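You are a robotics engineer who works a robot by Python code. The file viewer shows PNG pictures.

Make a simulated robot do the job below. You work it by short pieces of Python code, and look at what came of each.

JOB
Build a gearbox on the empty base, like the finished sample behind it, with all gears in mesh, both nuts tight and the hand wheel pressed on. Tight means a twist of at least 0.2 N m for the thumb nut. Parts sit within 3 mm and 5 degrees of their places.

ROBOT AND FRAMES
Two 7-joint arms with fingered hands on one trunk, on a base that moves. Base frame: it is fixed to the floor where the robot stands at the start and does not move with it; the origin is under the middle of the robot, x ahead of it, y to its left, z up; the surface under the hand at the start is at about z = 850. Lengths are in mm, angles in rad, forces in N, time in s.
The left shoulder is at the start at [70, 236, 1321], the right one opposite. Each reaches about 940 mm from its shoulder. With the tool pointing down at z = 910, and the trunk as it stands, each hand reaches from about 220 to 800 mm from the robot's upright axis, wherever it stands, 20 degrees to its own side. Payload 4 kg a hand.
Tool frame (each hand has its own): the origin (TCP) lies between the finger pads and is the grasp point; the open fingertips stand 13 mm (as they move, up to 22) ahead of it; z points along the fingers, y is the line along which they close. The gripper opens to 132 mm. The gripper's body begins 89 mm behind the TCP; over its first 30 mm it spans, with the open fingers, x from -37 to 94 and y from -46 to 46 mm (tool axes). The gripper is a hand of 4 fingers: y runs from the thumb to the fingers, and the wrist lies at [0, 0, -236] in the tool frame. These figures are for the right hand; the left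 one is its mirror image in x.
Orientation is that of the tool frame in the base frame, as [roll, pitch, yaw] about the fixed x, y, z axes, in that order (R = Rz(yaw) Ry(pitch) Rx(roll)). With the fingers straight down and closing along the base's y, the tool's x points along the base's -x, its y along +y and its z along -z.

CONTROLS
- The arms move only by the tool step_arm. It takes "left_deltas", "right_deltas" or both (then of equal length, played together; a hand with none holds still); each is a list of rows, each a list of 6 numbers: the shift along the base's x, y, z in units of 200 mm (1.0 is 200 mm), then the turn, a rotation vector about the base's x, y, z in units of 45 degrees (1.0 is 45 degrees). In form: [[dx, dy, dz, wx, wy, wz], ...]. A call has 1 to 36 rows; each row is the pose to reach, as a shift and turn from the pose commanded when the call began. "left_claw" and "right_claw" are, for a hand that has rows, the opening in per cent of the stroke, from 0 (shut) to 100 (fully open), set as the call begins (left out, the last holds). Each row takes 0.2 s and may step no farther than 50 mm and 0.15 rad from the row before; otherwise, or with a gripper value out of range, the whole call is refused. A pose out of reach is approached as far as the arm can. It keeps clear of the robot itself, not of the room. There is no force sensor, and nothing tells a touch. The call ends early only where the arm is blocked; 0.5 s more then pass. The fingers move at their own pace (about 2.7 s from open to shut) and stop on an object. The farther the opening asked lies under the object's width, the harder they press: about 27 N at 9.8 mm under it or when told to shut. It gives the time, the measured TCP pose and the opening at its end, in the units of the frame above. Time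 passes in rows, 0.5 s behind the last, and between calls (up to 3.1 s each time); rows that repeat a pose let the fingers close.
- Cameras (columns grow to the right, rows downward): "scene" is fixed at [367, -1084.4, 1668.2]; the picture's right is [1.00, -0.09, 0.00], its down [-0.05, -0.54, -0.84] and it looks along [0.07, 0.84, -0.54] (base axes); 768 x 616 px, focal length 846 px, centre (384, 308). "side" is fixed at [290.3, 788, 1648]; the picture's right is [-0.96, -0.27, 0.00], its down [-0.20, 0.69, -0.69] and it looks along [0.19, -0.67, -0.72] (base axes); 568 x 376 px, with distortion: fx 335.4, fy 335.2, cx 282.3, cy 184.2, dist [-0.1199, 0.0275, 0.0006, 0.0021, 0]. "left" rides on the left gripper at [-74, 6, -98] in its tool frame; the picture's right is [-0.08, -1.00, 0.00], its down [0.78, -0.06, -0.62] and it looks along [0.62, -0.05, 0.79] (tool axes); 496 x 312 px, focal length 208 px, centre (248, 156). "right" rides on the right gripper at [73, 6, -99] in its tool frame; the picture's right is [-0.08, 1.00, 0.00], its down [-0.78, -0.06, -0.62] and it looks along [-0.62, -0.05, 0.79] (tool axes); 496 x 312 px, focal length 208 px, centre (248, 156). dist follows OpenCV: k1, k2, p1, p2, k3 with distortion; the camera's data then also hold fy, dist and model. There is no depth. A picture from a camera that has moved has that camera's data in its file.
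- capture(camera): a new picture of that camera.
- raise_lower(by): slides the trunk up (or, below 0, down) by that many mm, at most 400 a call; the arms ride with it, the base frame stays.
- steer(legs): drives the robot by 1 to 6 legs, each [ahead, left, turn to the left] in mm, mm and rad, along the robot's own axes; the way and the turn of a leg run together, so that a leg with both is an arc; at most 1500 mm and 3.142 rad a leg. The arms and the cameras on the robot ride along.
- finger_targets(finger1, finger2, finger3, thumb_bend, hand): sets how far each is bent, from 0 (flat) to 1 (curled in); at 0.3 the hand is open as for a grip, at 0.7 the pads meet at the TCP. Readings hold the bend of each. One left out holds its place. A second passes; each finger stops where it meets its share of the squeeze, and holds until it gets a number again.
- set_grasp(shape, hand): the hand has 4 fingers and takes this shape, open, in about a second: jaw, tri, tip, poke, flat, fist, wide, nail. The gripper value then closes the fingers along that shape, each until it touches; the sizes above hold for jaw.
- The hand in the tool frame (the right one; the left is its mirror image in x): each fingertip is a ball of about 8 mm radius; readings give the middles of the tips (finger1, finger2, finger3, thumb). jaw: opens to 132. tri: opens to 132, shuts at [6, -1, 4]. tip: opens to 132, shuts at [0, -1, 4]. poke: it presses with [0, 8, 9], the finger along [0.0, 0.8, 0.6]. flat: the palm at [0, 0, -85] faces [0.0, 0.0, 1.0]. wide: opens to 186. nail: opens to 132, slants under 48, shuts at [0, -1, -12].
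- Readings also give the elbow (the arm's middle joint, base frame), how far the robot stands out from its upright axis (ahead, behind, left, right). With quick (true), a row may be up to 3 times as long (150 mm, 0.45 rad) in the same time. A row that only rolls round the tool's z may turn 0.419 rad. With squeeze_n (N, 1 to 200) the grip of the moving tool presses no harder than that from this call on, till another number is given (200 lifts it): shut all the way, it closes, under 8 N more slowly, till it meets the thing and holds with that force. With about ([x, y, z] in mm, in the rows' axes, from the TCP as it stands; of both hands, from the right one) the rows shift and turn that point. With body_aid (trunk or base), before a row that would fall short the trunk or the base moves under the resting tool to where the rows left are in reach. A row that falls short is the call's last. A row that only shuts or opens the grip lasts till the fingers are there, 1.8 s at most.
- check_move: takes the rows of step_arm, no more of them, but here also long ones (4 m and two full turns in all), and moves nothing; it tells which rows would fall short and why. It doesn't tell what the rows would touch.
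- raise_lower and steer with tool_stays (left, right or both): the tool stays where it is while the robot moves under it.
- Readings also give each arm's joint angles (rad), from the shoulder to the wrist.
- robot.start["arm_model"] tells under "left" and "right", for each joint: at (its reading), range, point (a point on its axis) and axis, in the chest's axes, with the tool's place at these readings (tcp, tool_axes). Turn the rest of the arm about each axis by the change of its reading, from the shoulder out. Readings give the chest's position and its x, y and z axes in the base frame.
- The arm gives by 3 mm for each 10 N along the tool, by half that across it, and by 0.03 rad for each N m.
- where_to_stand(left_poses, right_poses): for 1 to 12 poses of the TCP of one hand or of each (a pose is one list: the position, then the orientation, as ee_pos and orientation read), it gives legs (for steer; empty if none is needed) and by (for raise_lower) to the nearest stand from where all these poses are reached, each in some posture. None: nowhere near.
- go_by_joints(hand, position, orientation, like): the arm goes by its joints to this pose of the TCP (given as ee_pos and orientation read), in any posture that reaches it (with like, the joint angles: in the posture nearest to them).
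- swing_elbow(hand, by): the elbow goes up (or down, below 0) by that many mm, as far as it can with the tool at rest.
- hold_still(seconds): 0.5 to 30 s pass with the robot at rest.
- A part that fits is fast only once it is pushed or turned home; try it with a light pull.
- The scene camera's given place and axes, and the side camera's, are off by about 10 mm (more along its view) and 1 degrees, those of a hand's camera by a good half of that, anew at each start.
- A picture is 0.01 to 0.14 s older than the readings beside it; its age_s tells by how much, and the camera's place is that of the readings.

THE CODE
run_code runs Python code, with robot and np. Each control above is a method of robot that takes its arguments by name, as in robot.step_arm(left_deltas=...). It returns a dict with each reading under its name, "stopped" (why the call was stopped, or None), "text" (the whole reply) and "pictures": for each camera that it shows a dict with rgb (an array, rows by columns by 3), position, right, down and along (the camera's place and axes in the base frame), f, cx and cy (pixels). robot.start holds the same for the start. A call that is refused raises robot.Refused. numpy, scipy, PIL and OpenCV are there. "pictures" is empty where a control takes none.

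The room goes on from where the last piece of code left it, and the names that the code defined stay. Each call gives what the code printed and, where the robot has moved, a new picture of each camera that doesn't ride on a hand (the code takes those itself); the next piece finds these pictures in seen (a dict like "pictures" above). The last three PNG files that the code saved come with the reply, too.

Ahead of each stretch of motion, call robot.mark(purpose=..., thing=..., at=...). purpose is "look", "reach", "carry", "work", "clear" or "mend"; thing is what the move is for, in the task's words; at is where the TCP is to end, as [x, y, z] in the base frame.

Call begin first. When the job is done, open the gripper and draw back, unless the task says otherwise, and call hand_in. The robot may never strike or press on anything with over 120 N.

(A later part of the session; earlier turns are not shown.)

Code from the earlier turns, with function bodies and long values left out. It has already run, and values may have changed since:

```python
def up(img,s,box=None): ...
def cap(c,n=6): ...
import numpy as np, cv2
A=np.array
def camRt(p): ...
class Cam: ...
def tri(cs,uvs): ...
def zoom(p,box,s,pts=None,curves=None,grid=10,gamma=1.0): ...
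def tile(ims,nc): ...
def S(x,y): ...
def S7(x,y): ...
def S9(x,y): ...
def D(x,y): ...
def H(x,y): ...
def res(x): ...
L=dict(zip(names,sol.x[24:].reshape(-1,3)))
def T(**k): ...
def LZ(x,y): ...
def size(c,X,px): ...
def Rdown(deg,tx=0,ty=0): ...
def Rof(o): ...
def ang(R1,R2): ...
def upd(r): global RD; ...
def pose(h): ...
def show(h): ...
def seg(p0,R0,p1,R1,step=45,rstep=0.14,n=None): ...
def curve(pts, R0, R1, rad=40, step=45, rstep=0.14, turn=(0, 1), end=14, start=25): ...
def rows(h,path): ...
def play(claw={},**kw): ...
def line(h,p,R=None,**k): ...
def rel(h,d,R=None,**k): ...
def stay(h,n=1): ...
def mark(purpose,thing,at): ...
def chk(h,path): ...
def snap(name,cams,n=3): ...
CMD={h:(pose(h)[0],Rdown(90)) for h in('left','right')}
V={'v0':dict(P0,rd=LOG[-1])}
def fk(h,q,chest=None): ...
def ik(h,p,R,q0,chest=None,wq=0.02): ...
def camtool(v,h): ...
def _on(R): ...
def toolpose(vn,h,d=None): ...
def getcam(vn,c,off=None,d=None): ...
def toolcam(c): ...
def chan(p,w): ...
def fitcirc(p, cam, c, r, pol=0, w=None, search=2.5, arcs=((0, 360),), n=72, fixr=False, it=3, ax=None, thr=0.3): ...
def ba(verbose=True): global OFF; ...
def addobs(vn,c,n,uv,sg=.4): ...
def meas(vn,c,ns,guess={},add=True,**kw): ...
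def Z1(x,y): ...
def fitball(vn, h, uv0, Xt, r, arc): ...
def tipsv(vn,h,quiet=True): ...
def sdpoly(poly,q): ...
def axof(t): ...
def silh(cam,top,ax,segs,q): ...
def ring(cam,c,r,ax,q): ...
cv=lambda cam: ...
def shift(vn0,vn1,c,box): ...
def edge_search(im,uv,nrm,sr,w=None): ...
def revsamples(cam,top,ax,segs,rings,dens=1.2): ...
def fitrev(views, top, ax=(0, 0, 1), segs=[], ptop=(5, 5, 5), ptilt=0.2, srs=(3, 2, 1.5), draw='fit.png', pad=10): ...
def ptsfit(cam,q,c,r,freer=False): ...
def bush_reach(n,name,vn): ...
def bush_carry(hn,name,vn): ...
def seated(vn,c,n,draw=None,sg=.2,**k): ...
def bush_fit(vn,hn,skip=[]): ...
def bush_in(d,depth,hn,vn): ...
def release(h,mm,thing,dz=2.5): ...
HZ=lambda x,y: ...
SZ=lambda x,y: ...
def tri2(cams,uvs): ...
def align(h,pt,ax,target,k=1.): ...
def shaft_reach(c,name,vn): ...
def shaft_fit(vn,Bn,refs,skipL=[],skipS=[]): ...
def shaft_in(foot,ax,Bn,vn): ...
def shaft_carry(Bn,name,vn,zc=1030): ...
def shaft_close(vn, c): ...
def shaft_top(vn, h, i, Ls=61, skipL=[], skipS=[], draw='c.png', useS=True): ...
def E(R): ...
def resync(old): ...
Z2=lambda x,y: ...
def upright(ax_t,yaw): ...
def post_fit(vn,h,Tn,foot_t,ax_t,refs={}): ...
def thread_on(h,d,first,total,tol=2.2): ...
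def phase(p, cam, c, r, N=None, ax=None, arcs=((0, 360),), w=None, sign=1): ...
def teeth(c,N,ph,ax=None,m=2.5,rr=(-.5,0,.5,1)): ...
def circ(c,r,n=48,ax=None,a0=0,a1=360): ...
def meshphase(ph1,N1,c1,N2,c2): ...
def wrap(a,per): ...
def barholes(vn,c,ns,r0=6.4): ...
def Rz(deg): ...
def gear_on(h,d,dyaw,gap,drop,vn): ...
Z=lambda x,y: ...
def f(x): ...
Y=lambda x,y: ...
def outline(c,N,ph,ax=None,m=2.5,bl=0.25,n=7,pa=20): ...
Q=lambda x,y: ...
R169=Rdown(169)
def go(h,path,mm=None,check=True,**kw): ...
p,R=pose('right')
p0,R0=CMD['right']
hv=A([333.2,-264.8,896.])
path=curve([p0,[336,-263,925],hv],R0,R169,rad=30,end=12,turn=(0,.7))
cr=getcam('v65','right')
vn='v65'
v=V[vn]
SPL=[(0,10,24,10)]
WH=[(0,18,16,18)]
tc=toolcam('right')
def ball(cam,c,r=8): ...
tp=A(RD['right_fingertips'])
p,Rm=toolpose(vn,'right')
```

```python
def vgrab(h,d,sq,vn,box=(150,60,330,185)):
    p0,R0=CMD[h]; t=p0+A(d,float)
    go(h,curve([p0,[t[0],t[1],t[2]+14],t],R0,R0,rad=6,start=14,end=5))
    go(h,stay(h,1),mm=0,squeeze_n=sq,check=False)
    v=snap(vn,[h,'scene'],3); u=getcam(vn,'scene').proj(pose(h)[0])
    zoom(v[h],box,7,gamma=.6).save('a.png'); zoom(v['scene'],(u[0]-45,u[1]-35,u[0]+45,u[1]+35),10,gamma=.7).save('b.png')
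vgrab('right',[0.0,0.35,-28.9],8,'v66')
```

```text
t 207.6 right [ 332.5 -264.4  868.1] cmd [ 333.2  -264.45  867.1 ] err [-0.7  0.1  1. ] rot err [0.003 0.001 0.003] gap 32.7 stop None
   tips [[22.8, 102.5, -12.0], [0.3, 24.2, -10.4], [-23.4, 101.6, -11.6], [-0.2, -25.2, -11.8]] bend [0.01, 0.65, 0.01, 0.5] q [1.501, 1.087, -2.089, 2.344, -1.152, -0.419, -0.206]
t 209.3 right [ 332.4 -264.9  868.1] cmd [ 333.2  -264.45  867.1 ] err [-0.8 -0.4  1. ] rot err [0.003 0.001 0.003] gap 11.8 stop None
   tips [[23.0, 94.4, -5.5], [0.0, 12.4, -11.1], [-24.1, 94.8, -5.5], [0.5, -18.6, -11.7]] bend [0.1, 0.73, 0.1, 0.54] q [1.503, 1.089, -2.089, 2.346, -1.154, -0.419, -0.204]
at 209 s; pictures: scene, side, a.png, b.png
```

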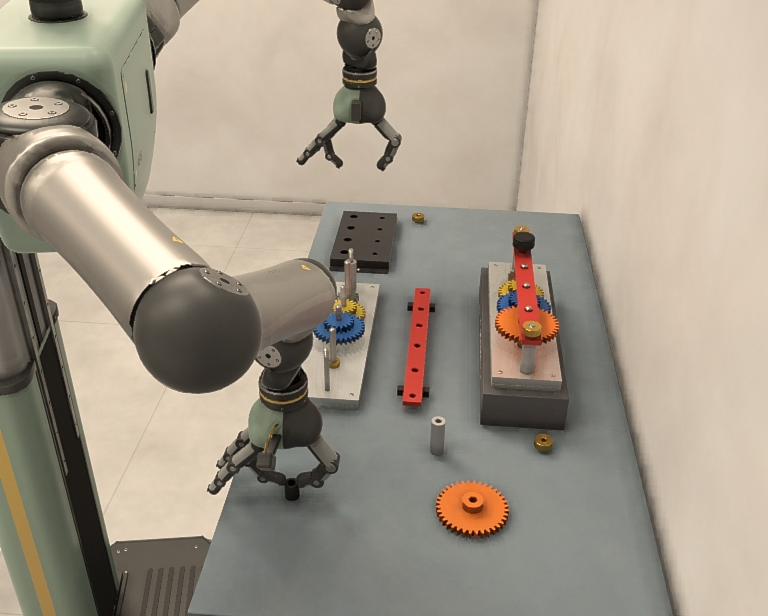

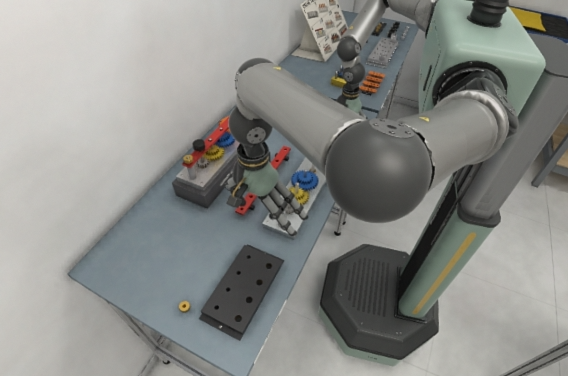

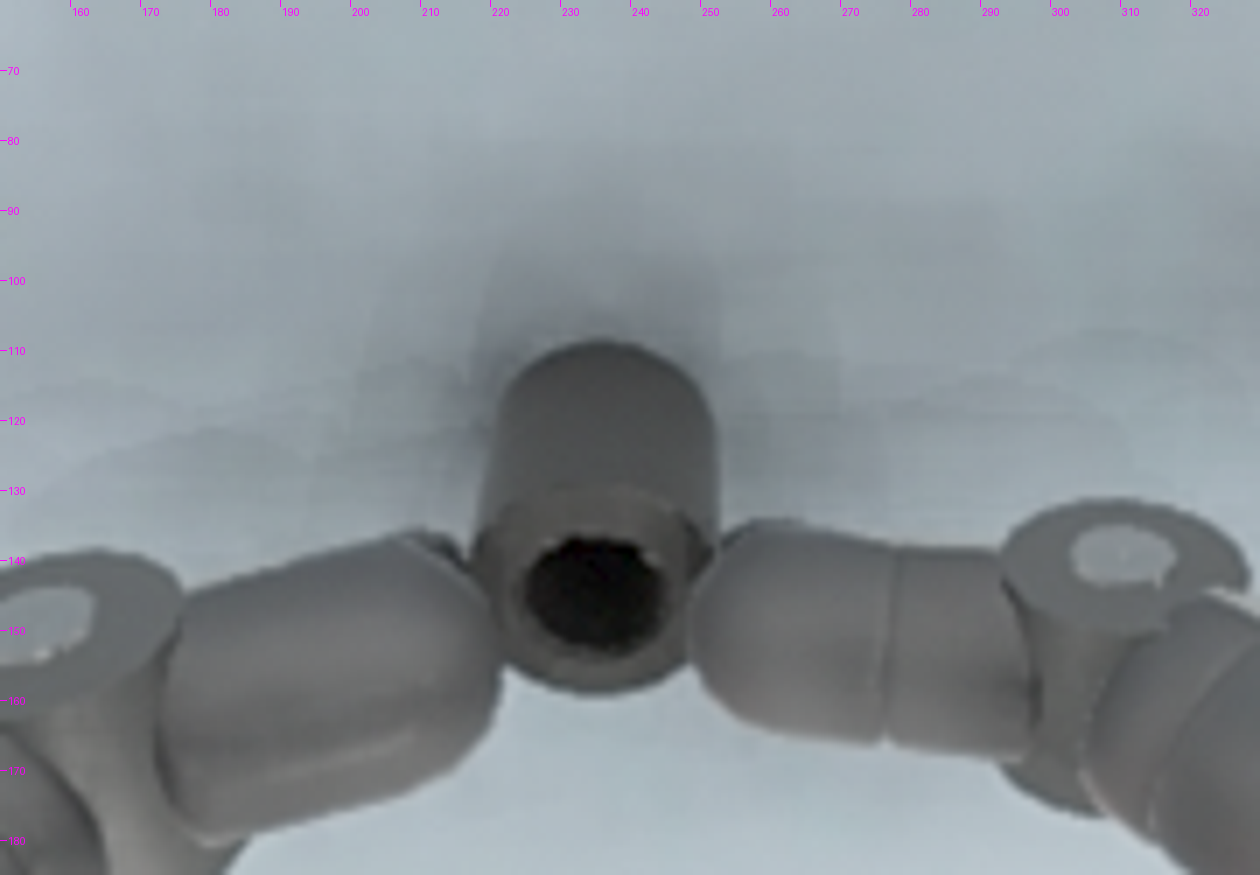

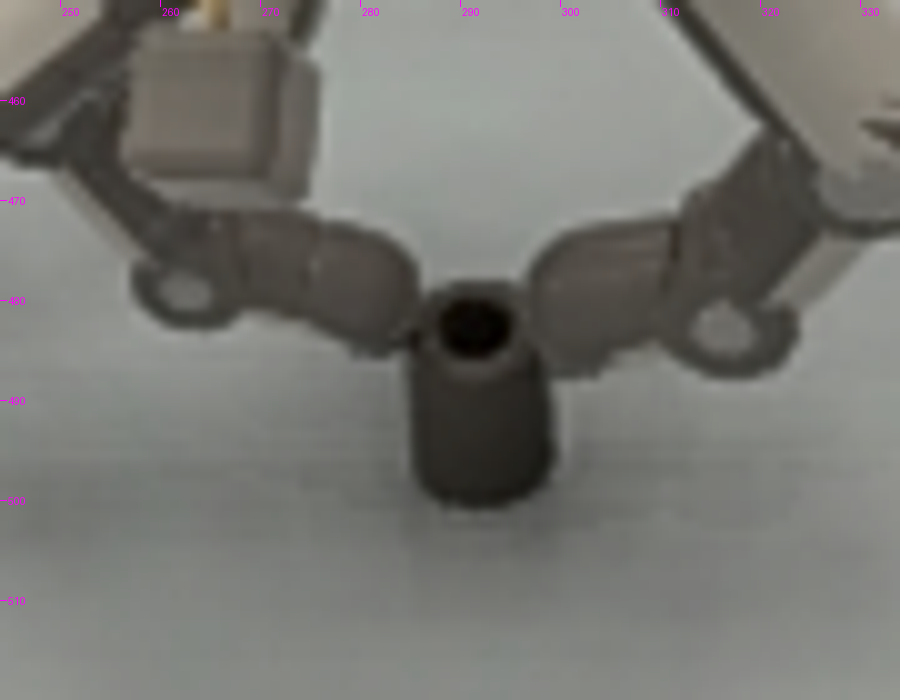

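```python
vn='v66'; v=V[vn]; cr=getcam(vn,'right'); cs=getcam(vn,'scene'); p,Rm=toolpose(vn,'right')
top,ax=fitrev([dict(p=v['right'],cam=cr,rings=[(0,5.4)],skip=[(0,132,224,153),(246,132,400,153)]),dict(p=v['scene'],cam=cs,k=.6,skip=[(0,0,800,488)])],p+Rm@A([0,-2.7,-5]),segs=SPL,ptop=(2,2,1),ptilt=.02,draw='c.png')
top_t=Rm.T@(top-p); ax_t=Rm.T@ax; foot_t=top_t-24*ax_t; print(top_t,ax_t,foot_t)
p0,R0=CMD['right']; Rc=Rdown(169); hv=L['T4']+[0,0,7]-Rc@foot_t+[.6,.3,-.8]
mark('carry','long spacer',hv-[0,0,68])
path=curve([p0,p0+[0,0,45],[385,-140,995],[hv[0],hv[1],1000],hv],R0,Rc,rad=[25,60,25],start=8,end=8)
print(A([q for q,_ in path]).round(0).tolist())
go('right',path)
v=snap('v67',['right','scene'],4); cr=getcam('v67','right')
zoom(v['right'],(0,0,496,312),3,grid=20,pts=[cr.proj(L[n]) for n in('T4','T3','T2','T1','cNR','cFR','r5','r4','r3','r2','studR','cNL','cFL')]).save('a.png')
u=cs.proj(hv); zoom(v['scene'],(u[0]-45,u[1]-30,u[0]+45,u[1]+50),10,gamma=.7).save('b.png')
```

```text
fit top [ 335.4  -265.14  872.06] tilt [-0.01  -0.012] sd [0.115 0.232 0.318 0.005 0.006] mad 0.16
[-0.344 -2.98  -3.965] [ 0.011  0.009 -1.   ] [-0.609 -3.19  20.033]
[[333.0, -264.0, 878.0], [334.0, -263.0, 899.0], [343.0, -240.0, 928.0], [357.0, -206.0, 951.0], [371.0, -172.0, 973.0], [383.0, -133.0, 989.0], [390.0, -91.0, 996.0], [395.0, -48.0, 998.0], [400.0, -10.0, 995.0], [401.0, -2.0, 976.0], [401.0, -2.0, 965.0]]
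t 212.6 right [401.6  -1.6 965.8] cmd [400.68  -2.09 965.14] err [0.9 0.5 0.7] rot err [0.002 0.001 0.003] gap 10.2 stop None
   tips [[23.3, 78.9, 4.6], [0.0, 12.4, -11.1], [-22.9, 78.8, 3.8], [0.5, -18.6, -11.7]] bend [0.25, 0.73, 0.25, 0.54] q [1.777, 0.202, -1.909, 2.08, -1.213, 0.031, 0.469]
at 213 s; pictures: scene, side, c.png, a.png, b.png
```

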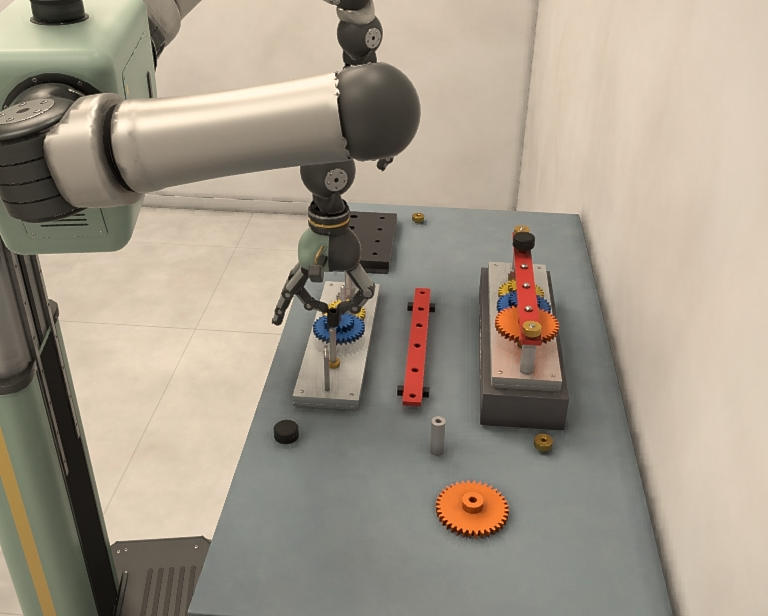

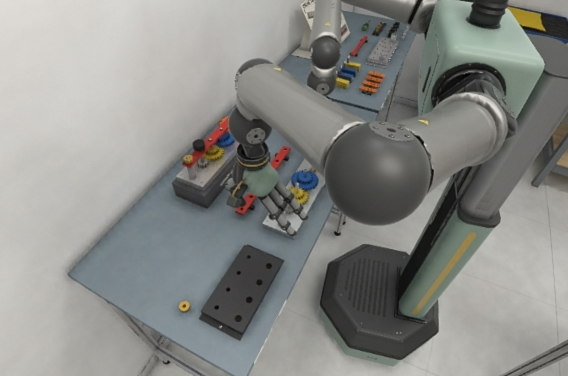

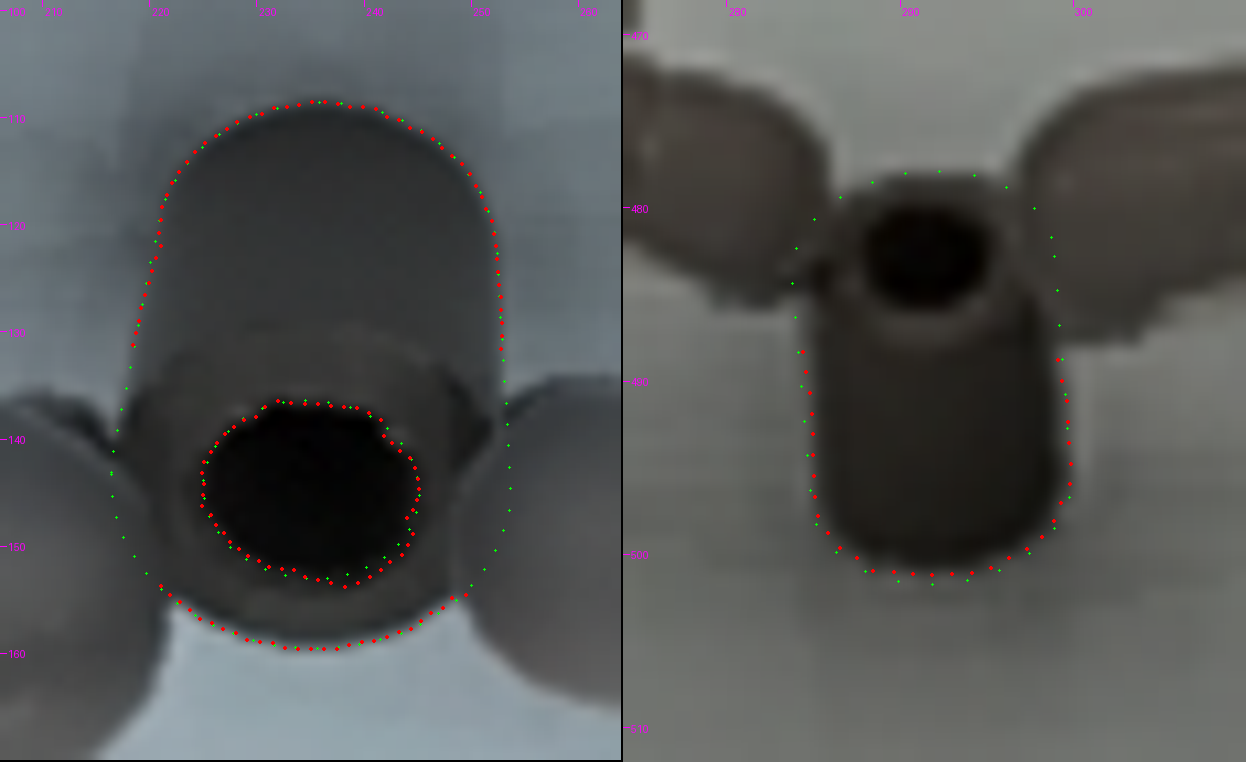

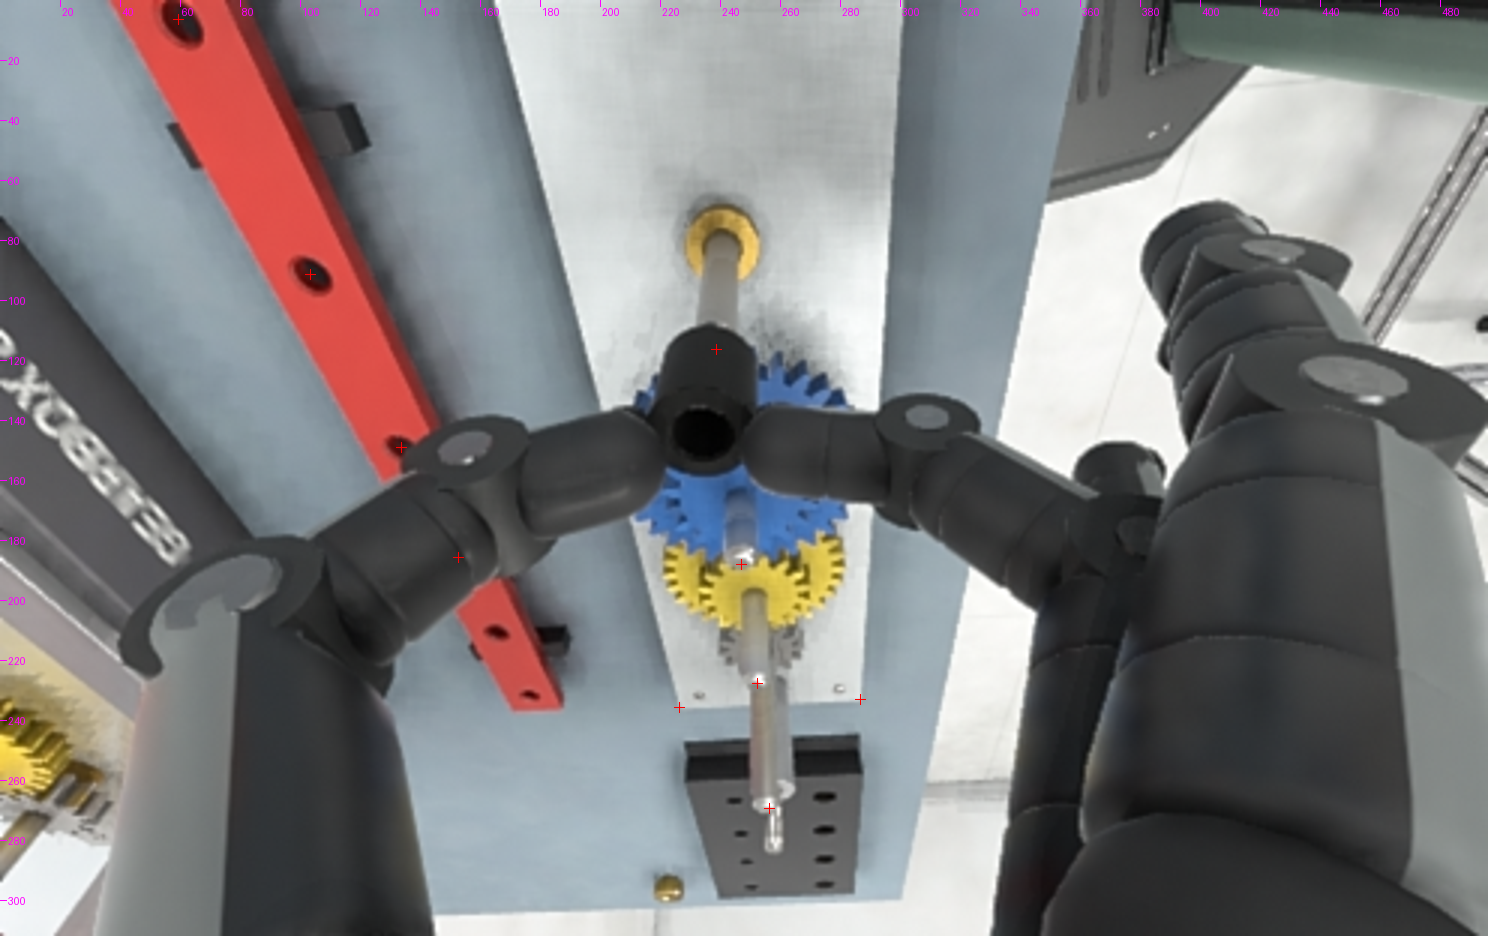

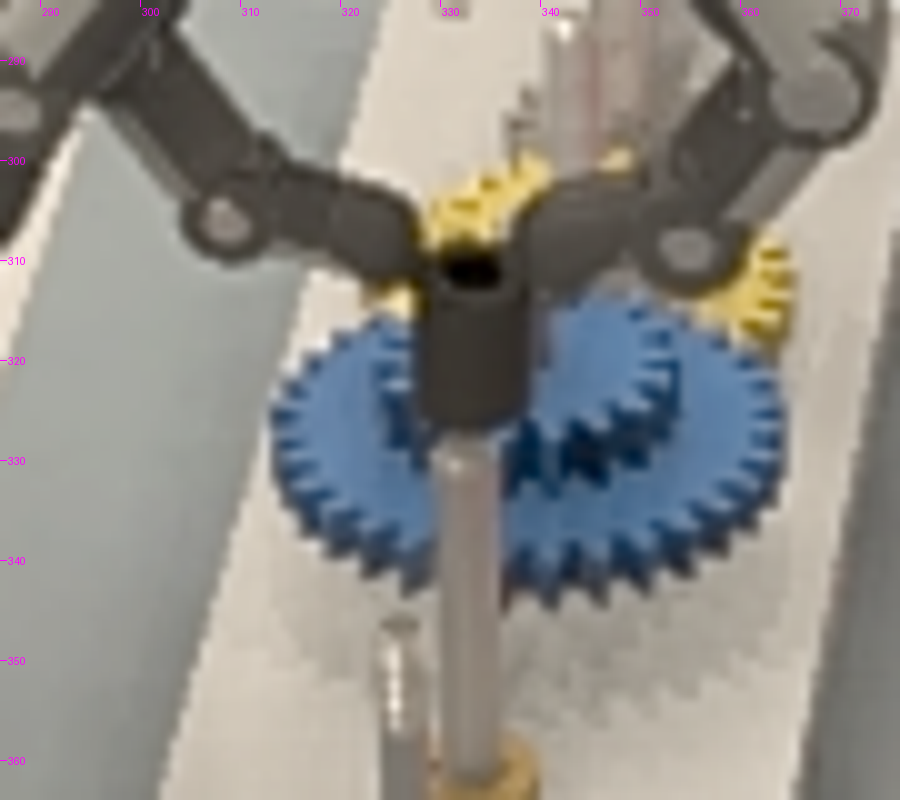

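```python
vn='v67'; v=V[vn]
for n,uv in dict(cFL=H(680,709),cNL=H(861,701),r1=H(497,632),r0=H(529,695)).items(): addobs(vn,'right',n,uv,.4)
barholes(vn,'right',['r4'])
cr=getcam(vn,'right'); t,_=fitrev([dict(p=v['right'],cam=cr,rings=[(0,10.95,[(-30,30),(150,210)])],skip=[(230,85,250,120)])],L['B4'],segs=[(0,10.95,8,10.95)],ptop=(3,3,.01),ptilt=1e-4,draw='b.png'); addobs(vn,'right','B4',cr.proj(t),.2)
sd=ba(); cr=getcam(vn,'right'); p,Rm=toolpose(vn,'right'); cs=getcam(vn,'scene')
top,ax=fitrev([dict(p=v['right'],cam=cr,rings=[(0,5.4)],skip=[(0,132,224,153),(246,132,400,153)]),dict(p=v['scene'],cam=cs,k=.6,skip=[(0,0,800,315)],rings=[(0,5.2)])],p+Rm@top_t,ax=Rm@ax_t,segs=SPL,ptop=(1,1,1),ptilt=.02,draw='c.png')
foot=top-24*ax; print('in tool',Rm.T@(foot-p),'foot-T4',foot-L['T4'])
t4=shaft_top(vn,'right',4,skipL=[(0,107,500,312),(0,0,500,95)],skipS=[(0,0,800,331),(0,358,800,700)],draw='a.png'); print(foot-t4)
```

```text
r4 [103.4  92.3] 6.39 0.09 [0.87 0.75 0.  ]
fit top [403.41  -3.12 877.43] tilt [ 0. -0.] sd [0.091 0.126 0.01  0.    0.   ] mad 0.18
scene [ 4.28 -0.55 -6.65] [-0.     0.013 -0.004] sd [1.8 1.3 1.5]
side [-3.25 -2.42  9.27] [-0.007  0.011  0.004] sd [2.3 2.7 1.6]
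left [ 4.07  7.04 -6.2 ] [-0.005 -0.001  0.009] sd [0.4 0.4 0.5]
right [3.51 6.58 8.3 ] [0.002 0.004 0.001] sd [0.4 0.4 0.5]
('v67', 'right') rms 0.34 bad [] d [-0.42 -0.09 -0.06] [-0.3 -0.  -0.7]
fit top [404.53  -1.67 968.84] tilt [ 0.013 -0.013] sd [0.121 0.232 0.33  0.006 0.006] mad 0.25
in tool [-0.855 -2.958 20.887] foot-T4 [0.898 1.036 5.942]
fit top [402.96  -2.62 938.36] tilt [ 0.    -0.002] sd [0.222 0.443 0.15  0.007 0.011] mad 0.11
top - nominal [0.16 0.47 0.  ]
[1.262 1.258 6.492]
at 213 s; pictures: b.png, c.png, a.png
```

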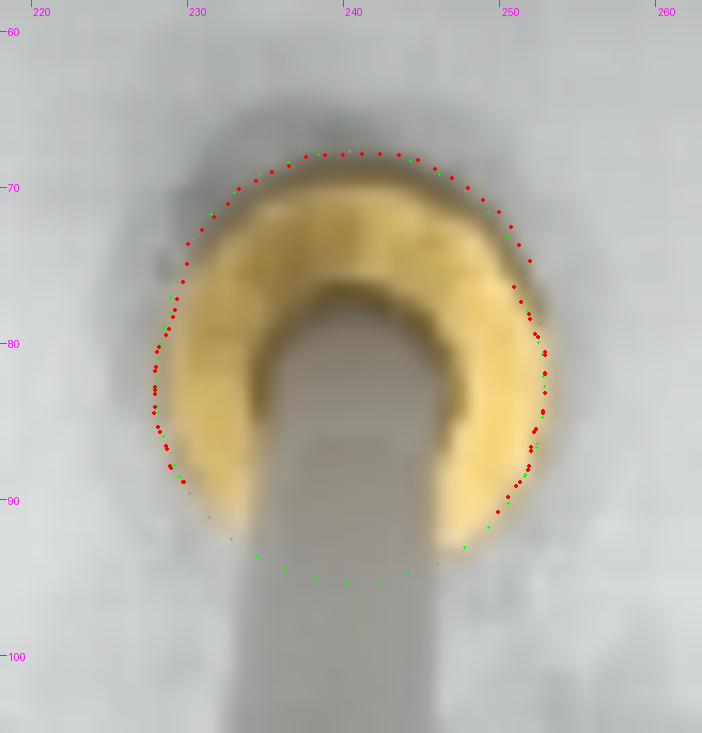

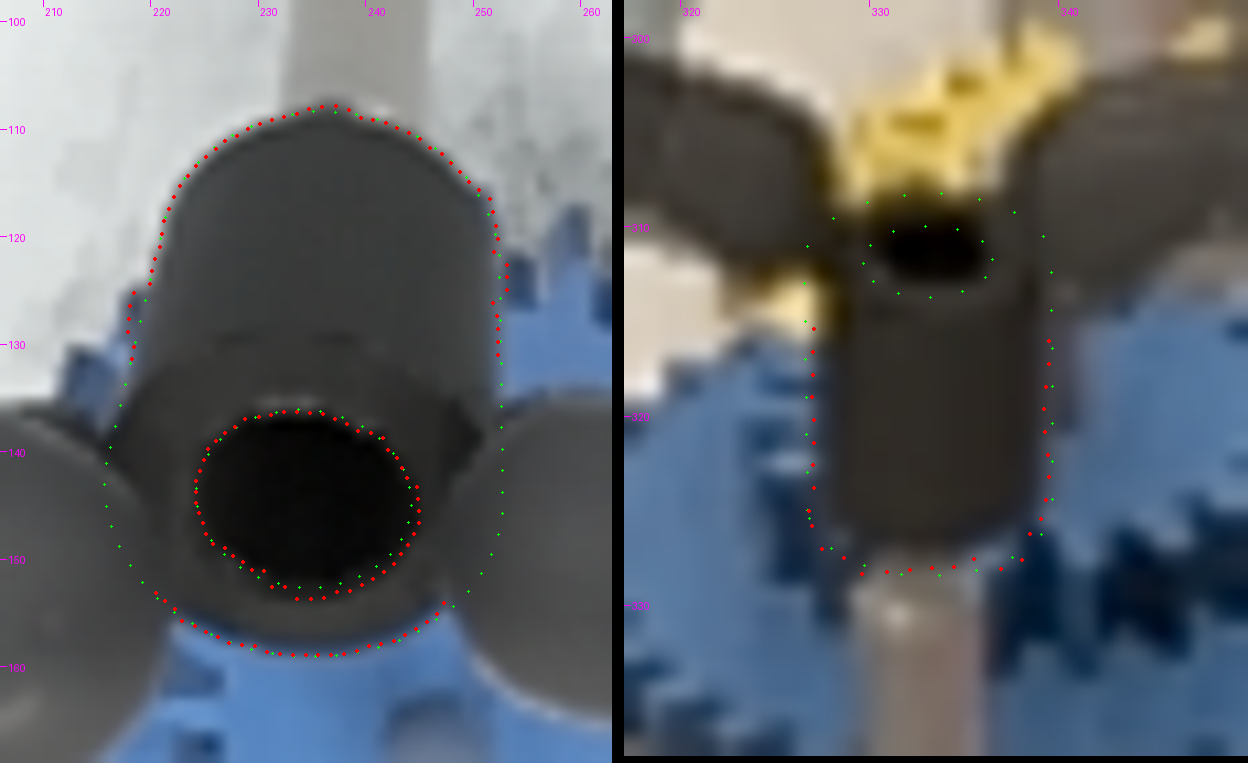

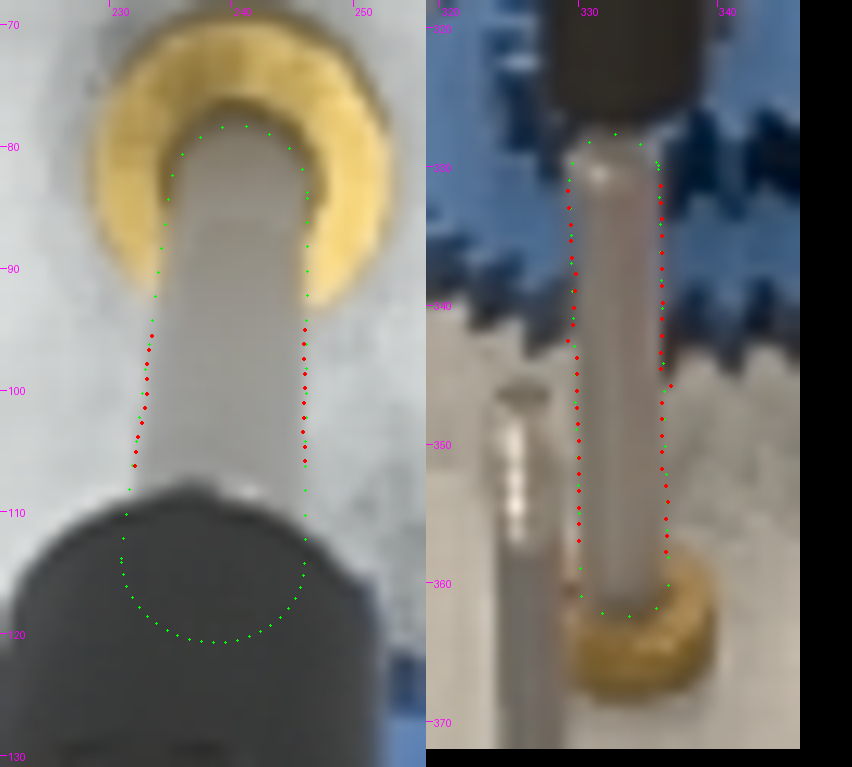

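```python
mark('carry','long spacer',CMD['right'][0]+[-1.1,-.9,-67.7])
ok=thread_on('right',[-1.1,-.9],(2,5,8,11,16),67.7)
v=snap('v68',['right','scene'],3); u=getcam('v68','scene').proj(pose('right')[0])
zoom(v['right'],(150,20,330,200),6,gamma=.6).save('a.png'); zoom(v['scene'],(u[0]-45,u[1]-35,u[0]+45,u[1]+35),10,gamma=.7).save('b.png')
```

```text
t 213.9 right [400.1  -3.3 949.8] cmd [399.58  -2.99 949.14] err [ 0.5 -0.3  0.7] rot err [0.002 0.001 0.003] gap 10.2 stop None
   tips [[23.3, 78.9, 4.6], [0.0, 12.4, -11.1], [-22.9, 78.8, 3.8], [0.5, -18.6, -11.7]] bend [0.25, 0.73, 0.25, 0.54] q [1.758, 0.194, -1.948, 2.07, -1.183, 0.0, 0.463]
t 215.3 right [398.9  -2.8 898.7] cmd [399.58  -2.99 897.44] err [-0.7  0.2  1.3] rot err [0.002 0.001 0.003] gap 10.2 stop None
   tips [[23.3, 78.9, 4.6], [0.0, 12.4, -11.1], [-22.9, 78.8, 3.8], [0.5, -18.6, -11.7]] bend [0.25, 0.73, 0.25, 0.54] q [1.655, 0.168, -2.021, 2.0, -1.136, -0.103, 0.412]
at 215 s; pictures: scene, side, a.png, b.png
```

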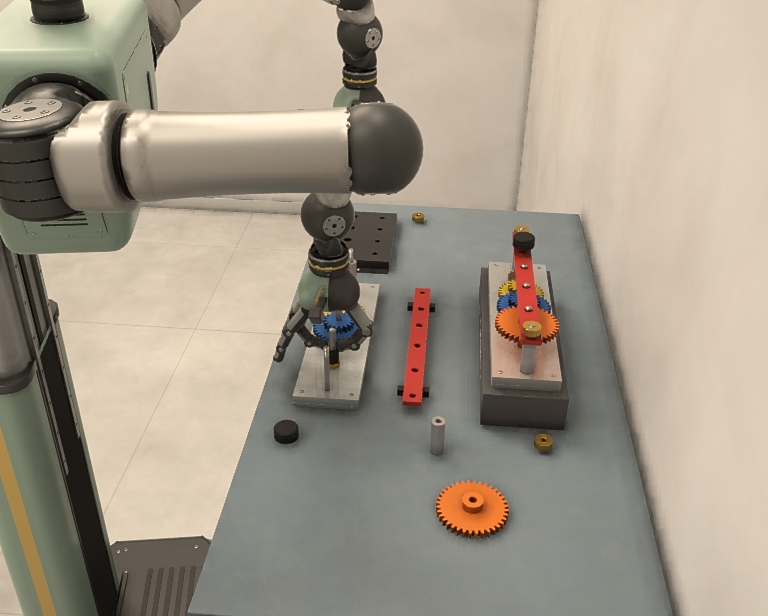

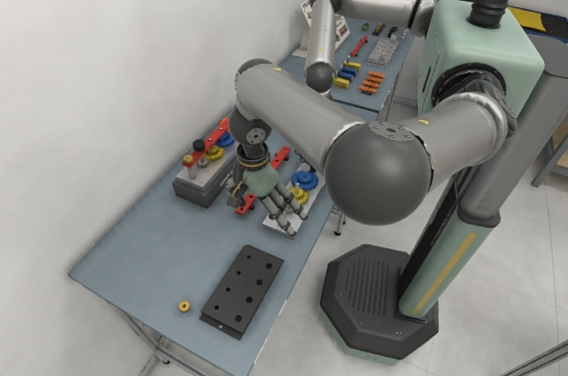

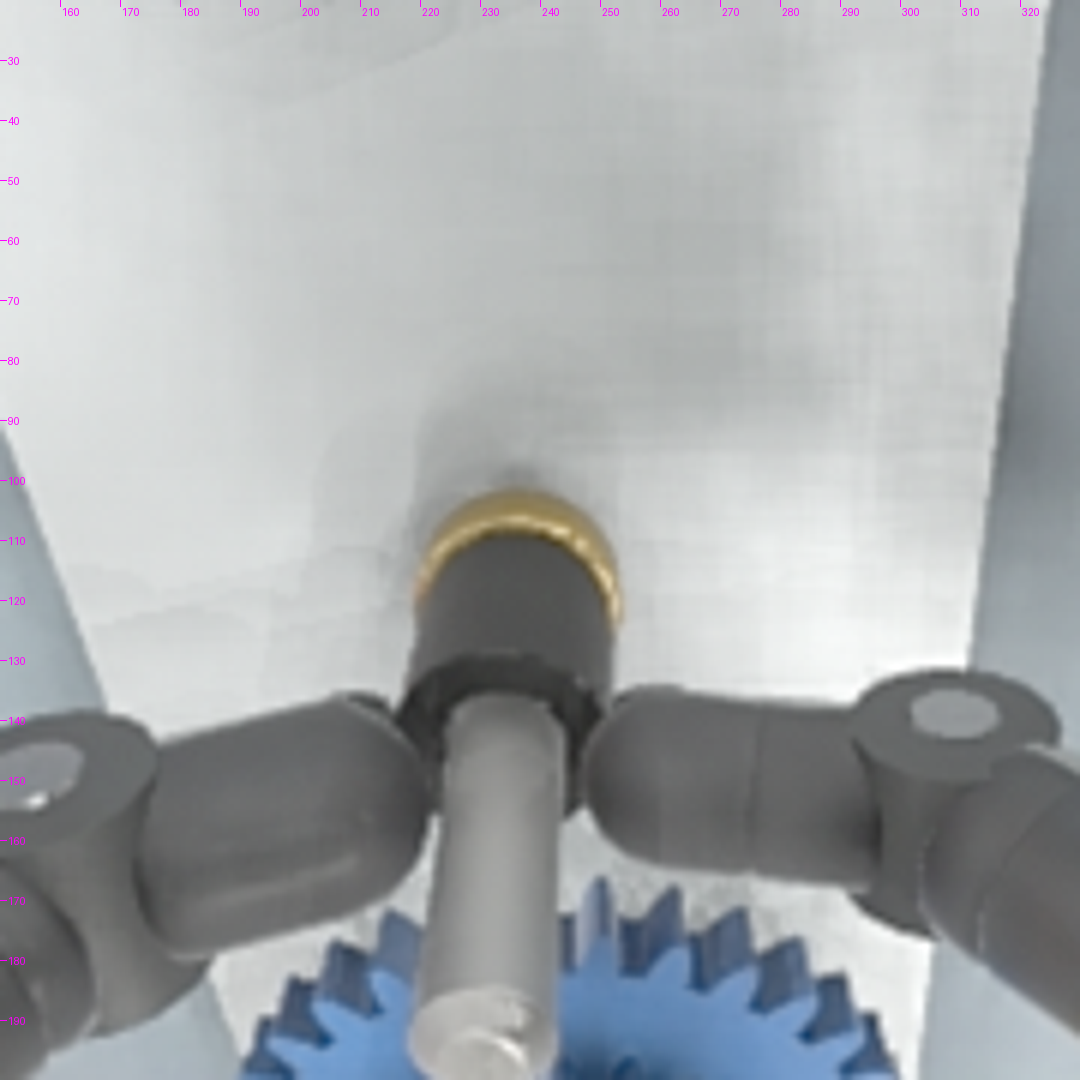

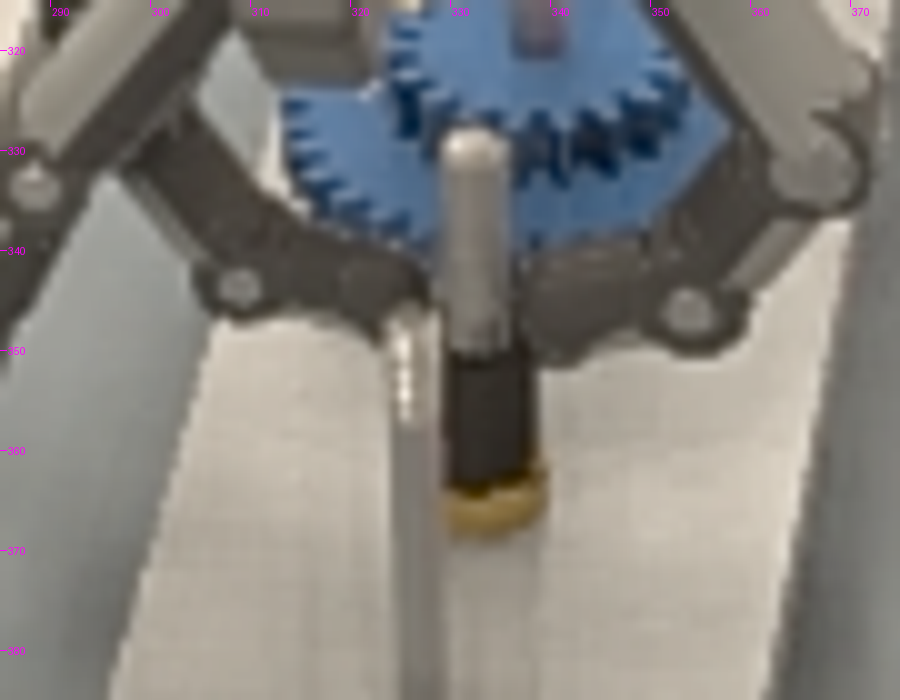

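```python
release('right',39,'long spacer',2.5)
p0,R0=CMD['right']; hv=A([569.6,-314,895.]); mark('reach','orange gear',[569.6,-314,866.5])
path=curve([p0,[p0[0],p0[1],1000],[hv[0],hv[1],975],hv],R0,R0,rad=[40,50],start=12,end=12)
go('right',path)
v=snap('v69',['right','scene'],4); cr=getcam('v69','right')
zoom(v['right'],(0,0,496,312),3,grid=20,pts=[cr.proj(L[n]) for n in('orange','postR','nutR','cNR','cFR','r5','r4','wheel','smpC')]).save('a.png')
```

```text
t 220.1 right [ 568.3 -314.   894.5] cmd [ 569.6 -314.   895. ] err [-1.3  0.  -0.5] rot err [0.003 0.001 0.003] gap 38.4 stop None
   tips [[23.5, 103.4, -12.3], [0.3, 28.3, -9.9], [-22.7, 102.5, -12.2], [0.5, -29.0, -12.0]] bend [0.0, 0.62, 0.02, 0.45] q [1.74, 0.782, -2.204, 1.595, -1.052, 0.108, -0.578]
at 220 s; pictures: scene, side, a.png
```

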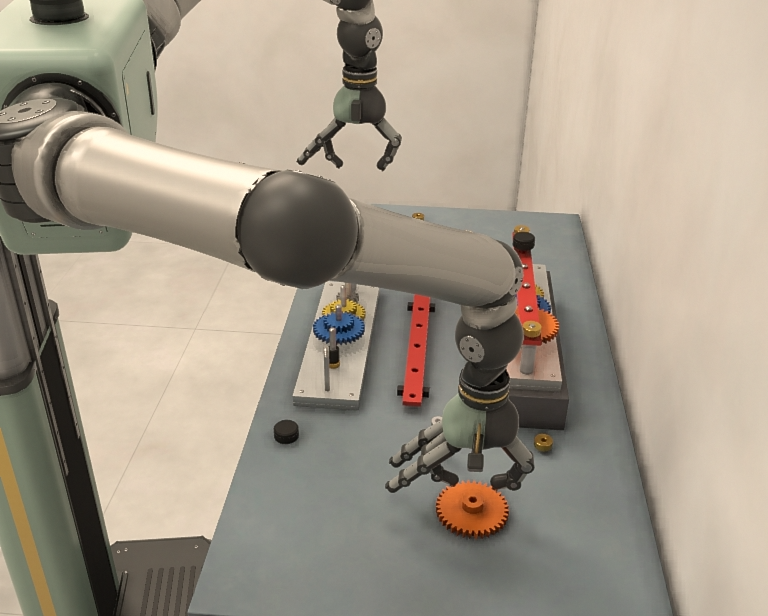

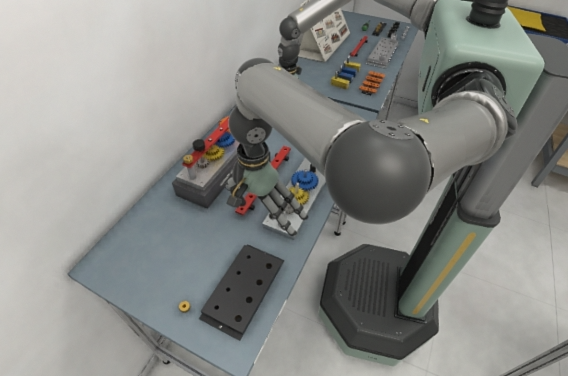

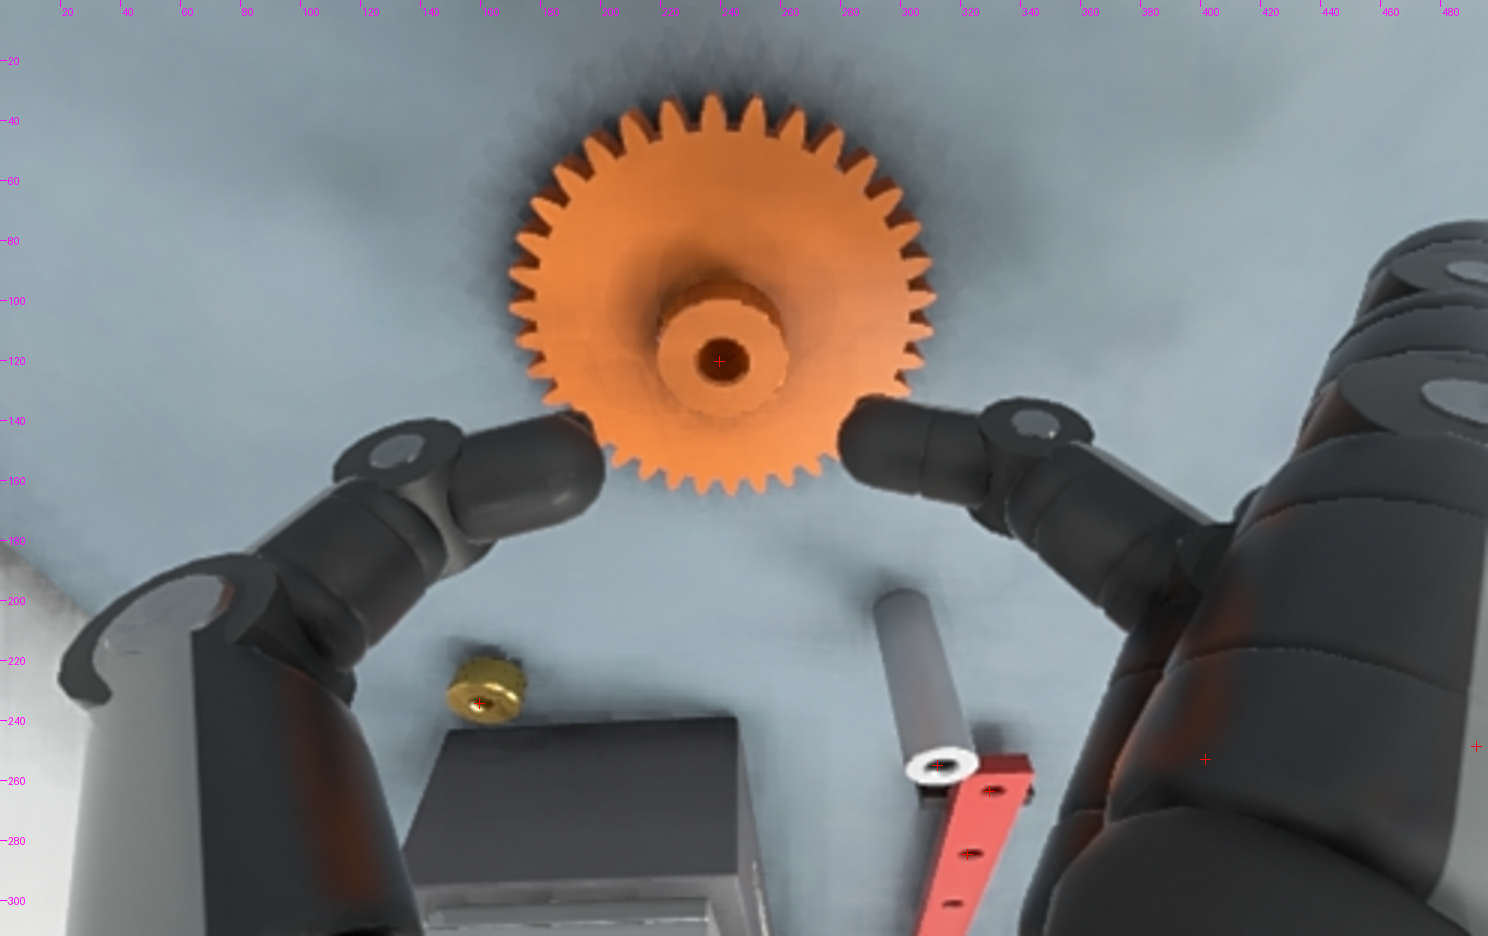

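```python
vn='v69'; v=V[vn]; cr=getcam(vn,'right')
for n,uv in dict(postR=H(941,766),nutR=H(483,704),r5=H(993,791),r4=H(970,854),r3=H(953,904)).items(): addobs(vn,'right',n,uv,.35)
t,_=fitrev([dict(p=v['right'],cam=cr,rings=[(0,5.6)])],L['orange'],ptop=(3,3,.01),ptilt=1e-4,draw='c.png'); addobs(vn,'right','orange',cr.proj(t),.2)
sd=ba(); cr=getcam(vn,'right'); p,Rm=toolpose(vn,'right'); print(L['orange'],'in tool',Rm.T@(L['orange']-p),'d',L['orange']-p)
c=L['orange']-[0,0,12]
print(phase(v['right'],cr,c,45,None,w=[1,0,-1],arcs=((170,360),(50,110))))
N,ph,_=phase(v['right'],cr,c,45,36,w=[1,0,-1],arcs=((50,110),(230,290))); print(ph)
zoom(v['right'],(160,20,320,175),7,curves=[cr.proj(outline(c,36,ph)),cr.proj(circ(L['orange'],14,80))]).save('a.png')
v7=V['v67']; c7=getcam('v67','right'); cs=getcam('v63','scene'); cb=L['B3']+[0,0,34]
print('blue small scene',phase(V['v63']['scene'],cs,cb,22.5,18,arcs=((20,140),(200,320))))
print('need',meshphase(17.6,18,L['B3'],36,L['B4']))
```

```text
fit top [ 568.49 -313.45  871.57] tilt [0. 0.] sd [0.091 0.1   0.01  0.    0.   ] mad 0.14
scene [ 4.01 -0.46 -6.36] [-0.     0.013 -0.004] sd [1.7 1.3 1.4]
side [-3.32 -2.32  9.39] [-0.007  0.011  0.005] sd [2.3 2.7 1.6]
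left [ 4.06  7.07 -6.21] [-0.005 -0.001  0.009] sd [0.4 0.4 0.5]
right [3.43 6.58 8.27] [0.002 0.004 0.002] sd [0.4 0.4 0.5]
('v69', 'right') rms 0.09 bad [] d [ 0.58 -0.22 -0.02] [-0.  -0.1 -0.6]
[ 569.117 -313.802  871.683] in tool [-0.391 -0.187 22.802] d [  0.237   0.422 -22.801]
teeth [(36, np.float64(89.5)), (38, np.float64(32.2)), (37, np.float64(31.2))]
(36, np.float64(6.172919854529265), np.float64(89.53268287619525))
6.049220680080131
blue small scene (18, np.float64(19.011156897034137), np.float64(16.69852054153539))
need 5.152409144008885
at 220 s; pictures: c.png, a.png
```

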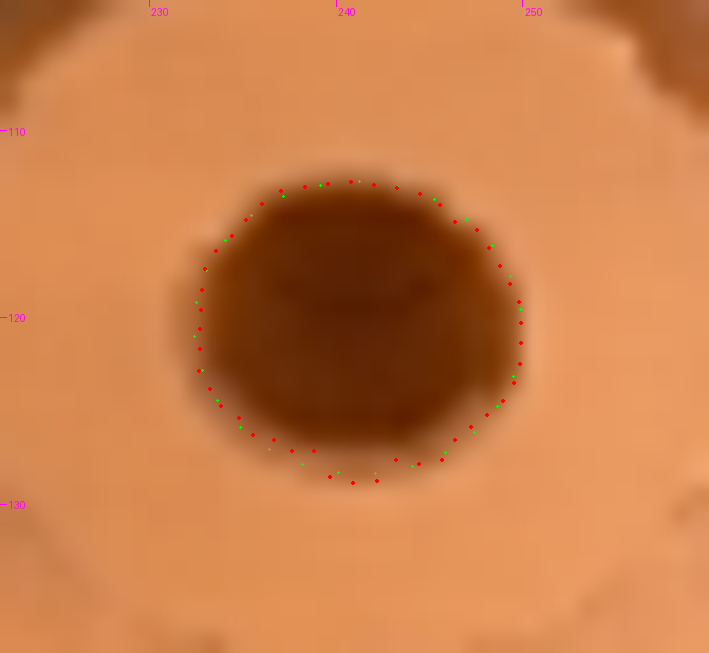

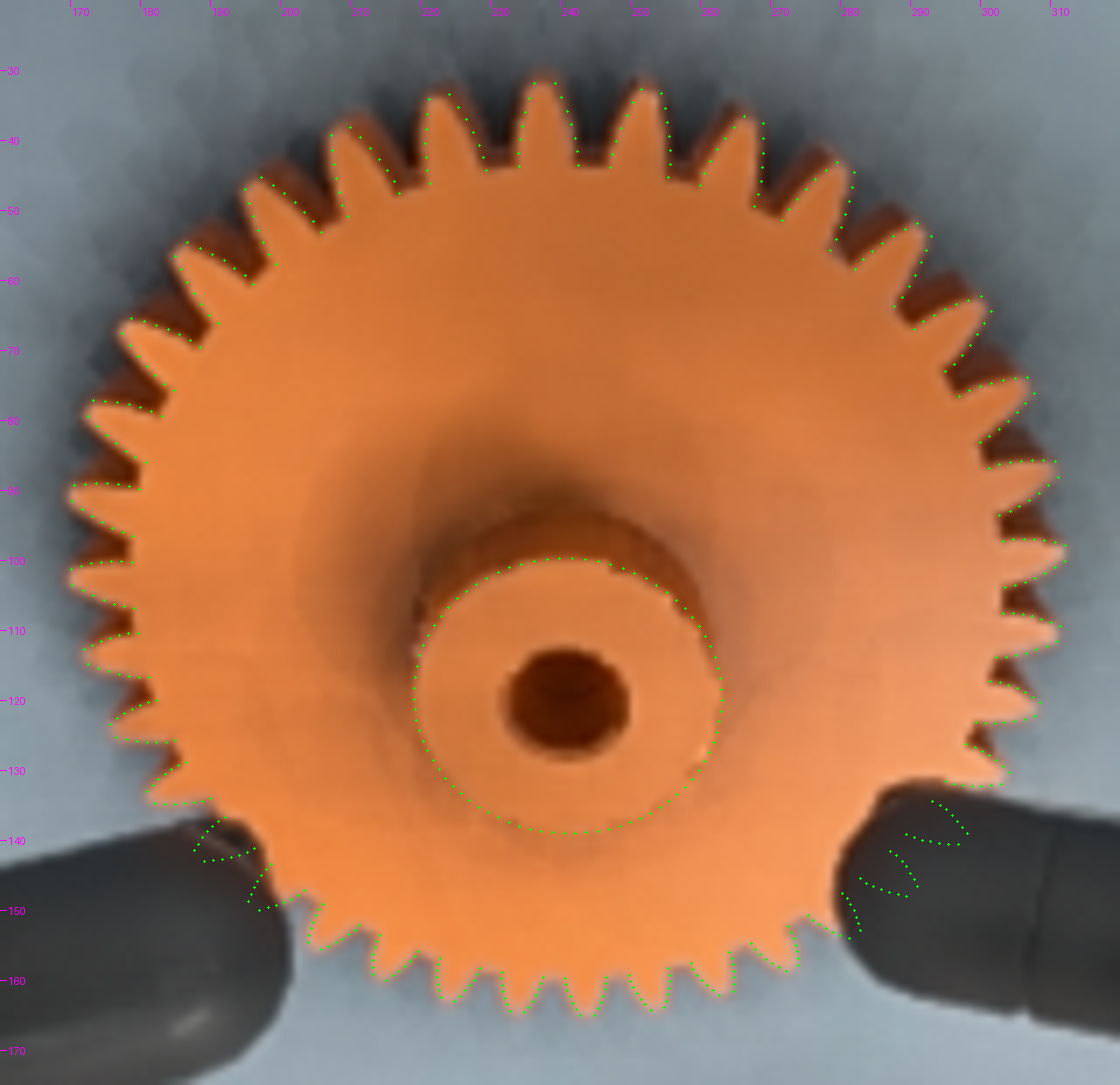

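```python
d=(L['orange']-p)-Rm@A([0,-1.8,-5.5]); print(d)
vgrab('right',d,14,'v70',box=(150,40,330,195))
```

```text
[ -1.536   0.779 -28.299]
t 220.9 right [ 567.4 -312.5  867. ] cmd [ 568.06 -313.22  866.7 ] err [-0.7  0.7  0.3] rot err [0.003 0.003 0.003] gap 38.4 stop None
   tips [[23.5, 103.4, -12.3], [0.3, 28.3, -9.9], [-22.7, 102.5, -12.2], [0.5, -29.0, -12.0]] bend [0.0, 0.62, 0.02, 0.45] q [1.679, 0.764, -2.208, 1.56, -1.009, 0.084, -0.585]
t 222.6 right [ 567.7 -312.5  867.4] cmd [ 568.06 -313.22  866.7 ] err [-0.4  0.7  0.7] rot err [0.003 0.001 0.003] gap 19.1 stop None
   tips [[23.2, 95.3, -6.8], [-0.3, 16.8, -11.6], [-22.9, 94.4, -5.7], [-0.3, -22.5, -12.2]] bend [0.09, 0.71, 0.09, 0.51] q [1.679, 0.764, -2.208, 1.562, -1.007, 0.082, -0.585]
at 223 s; pictures: scene, side, a.png, b.png
```

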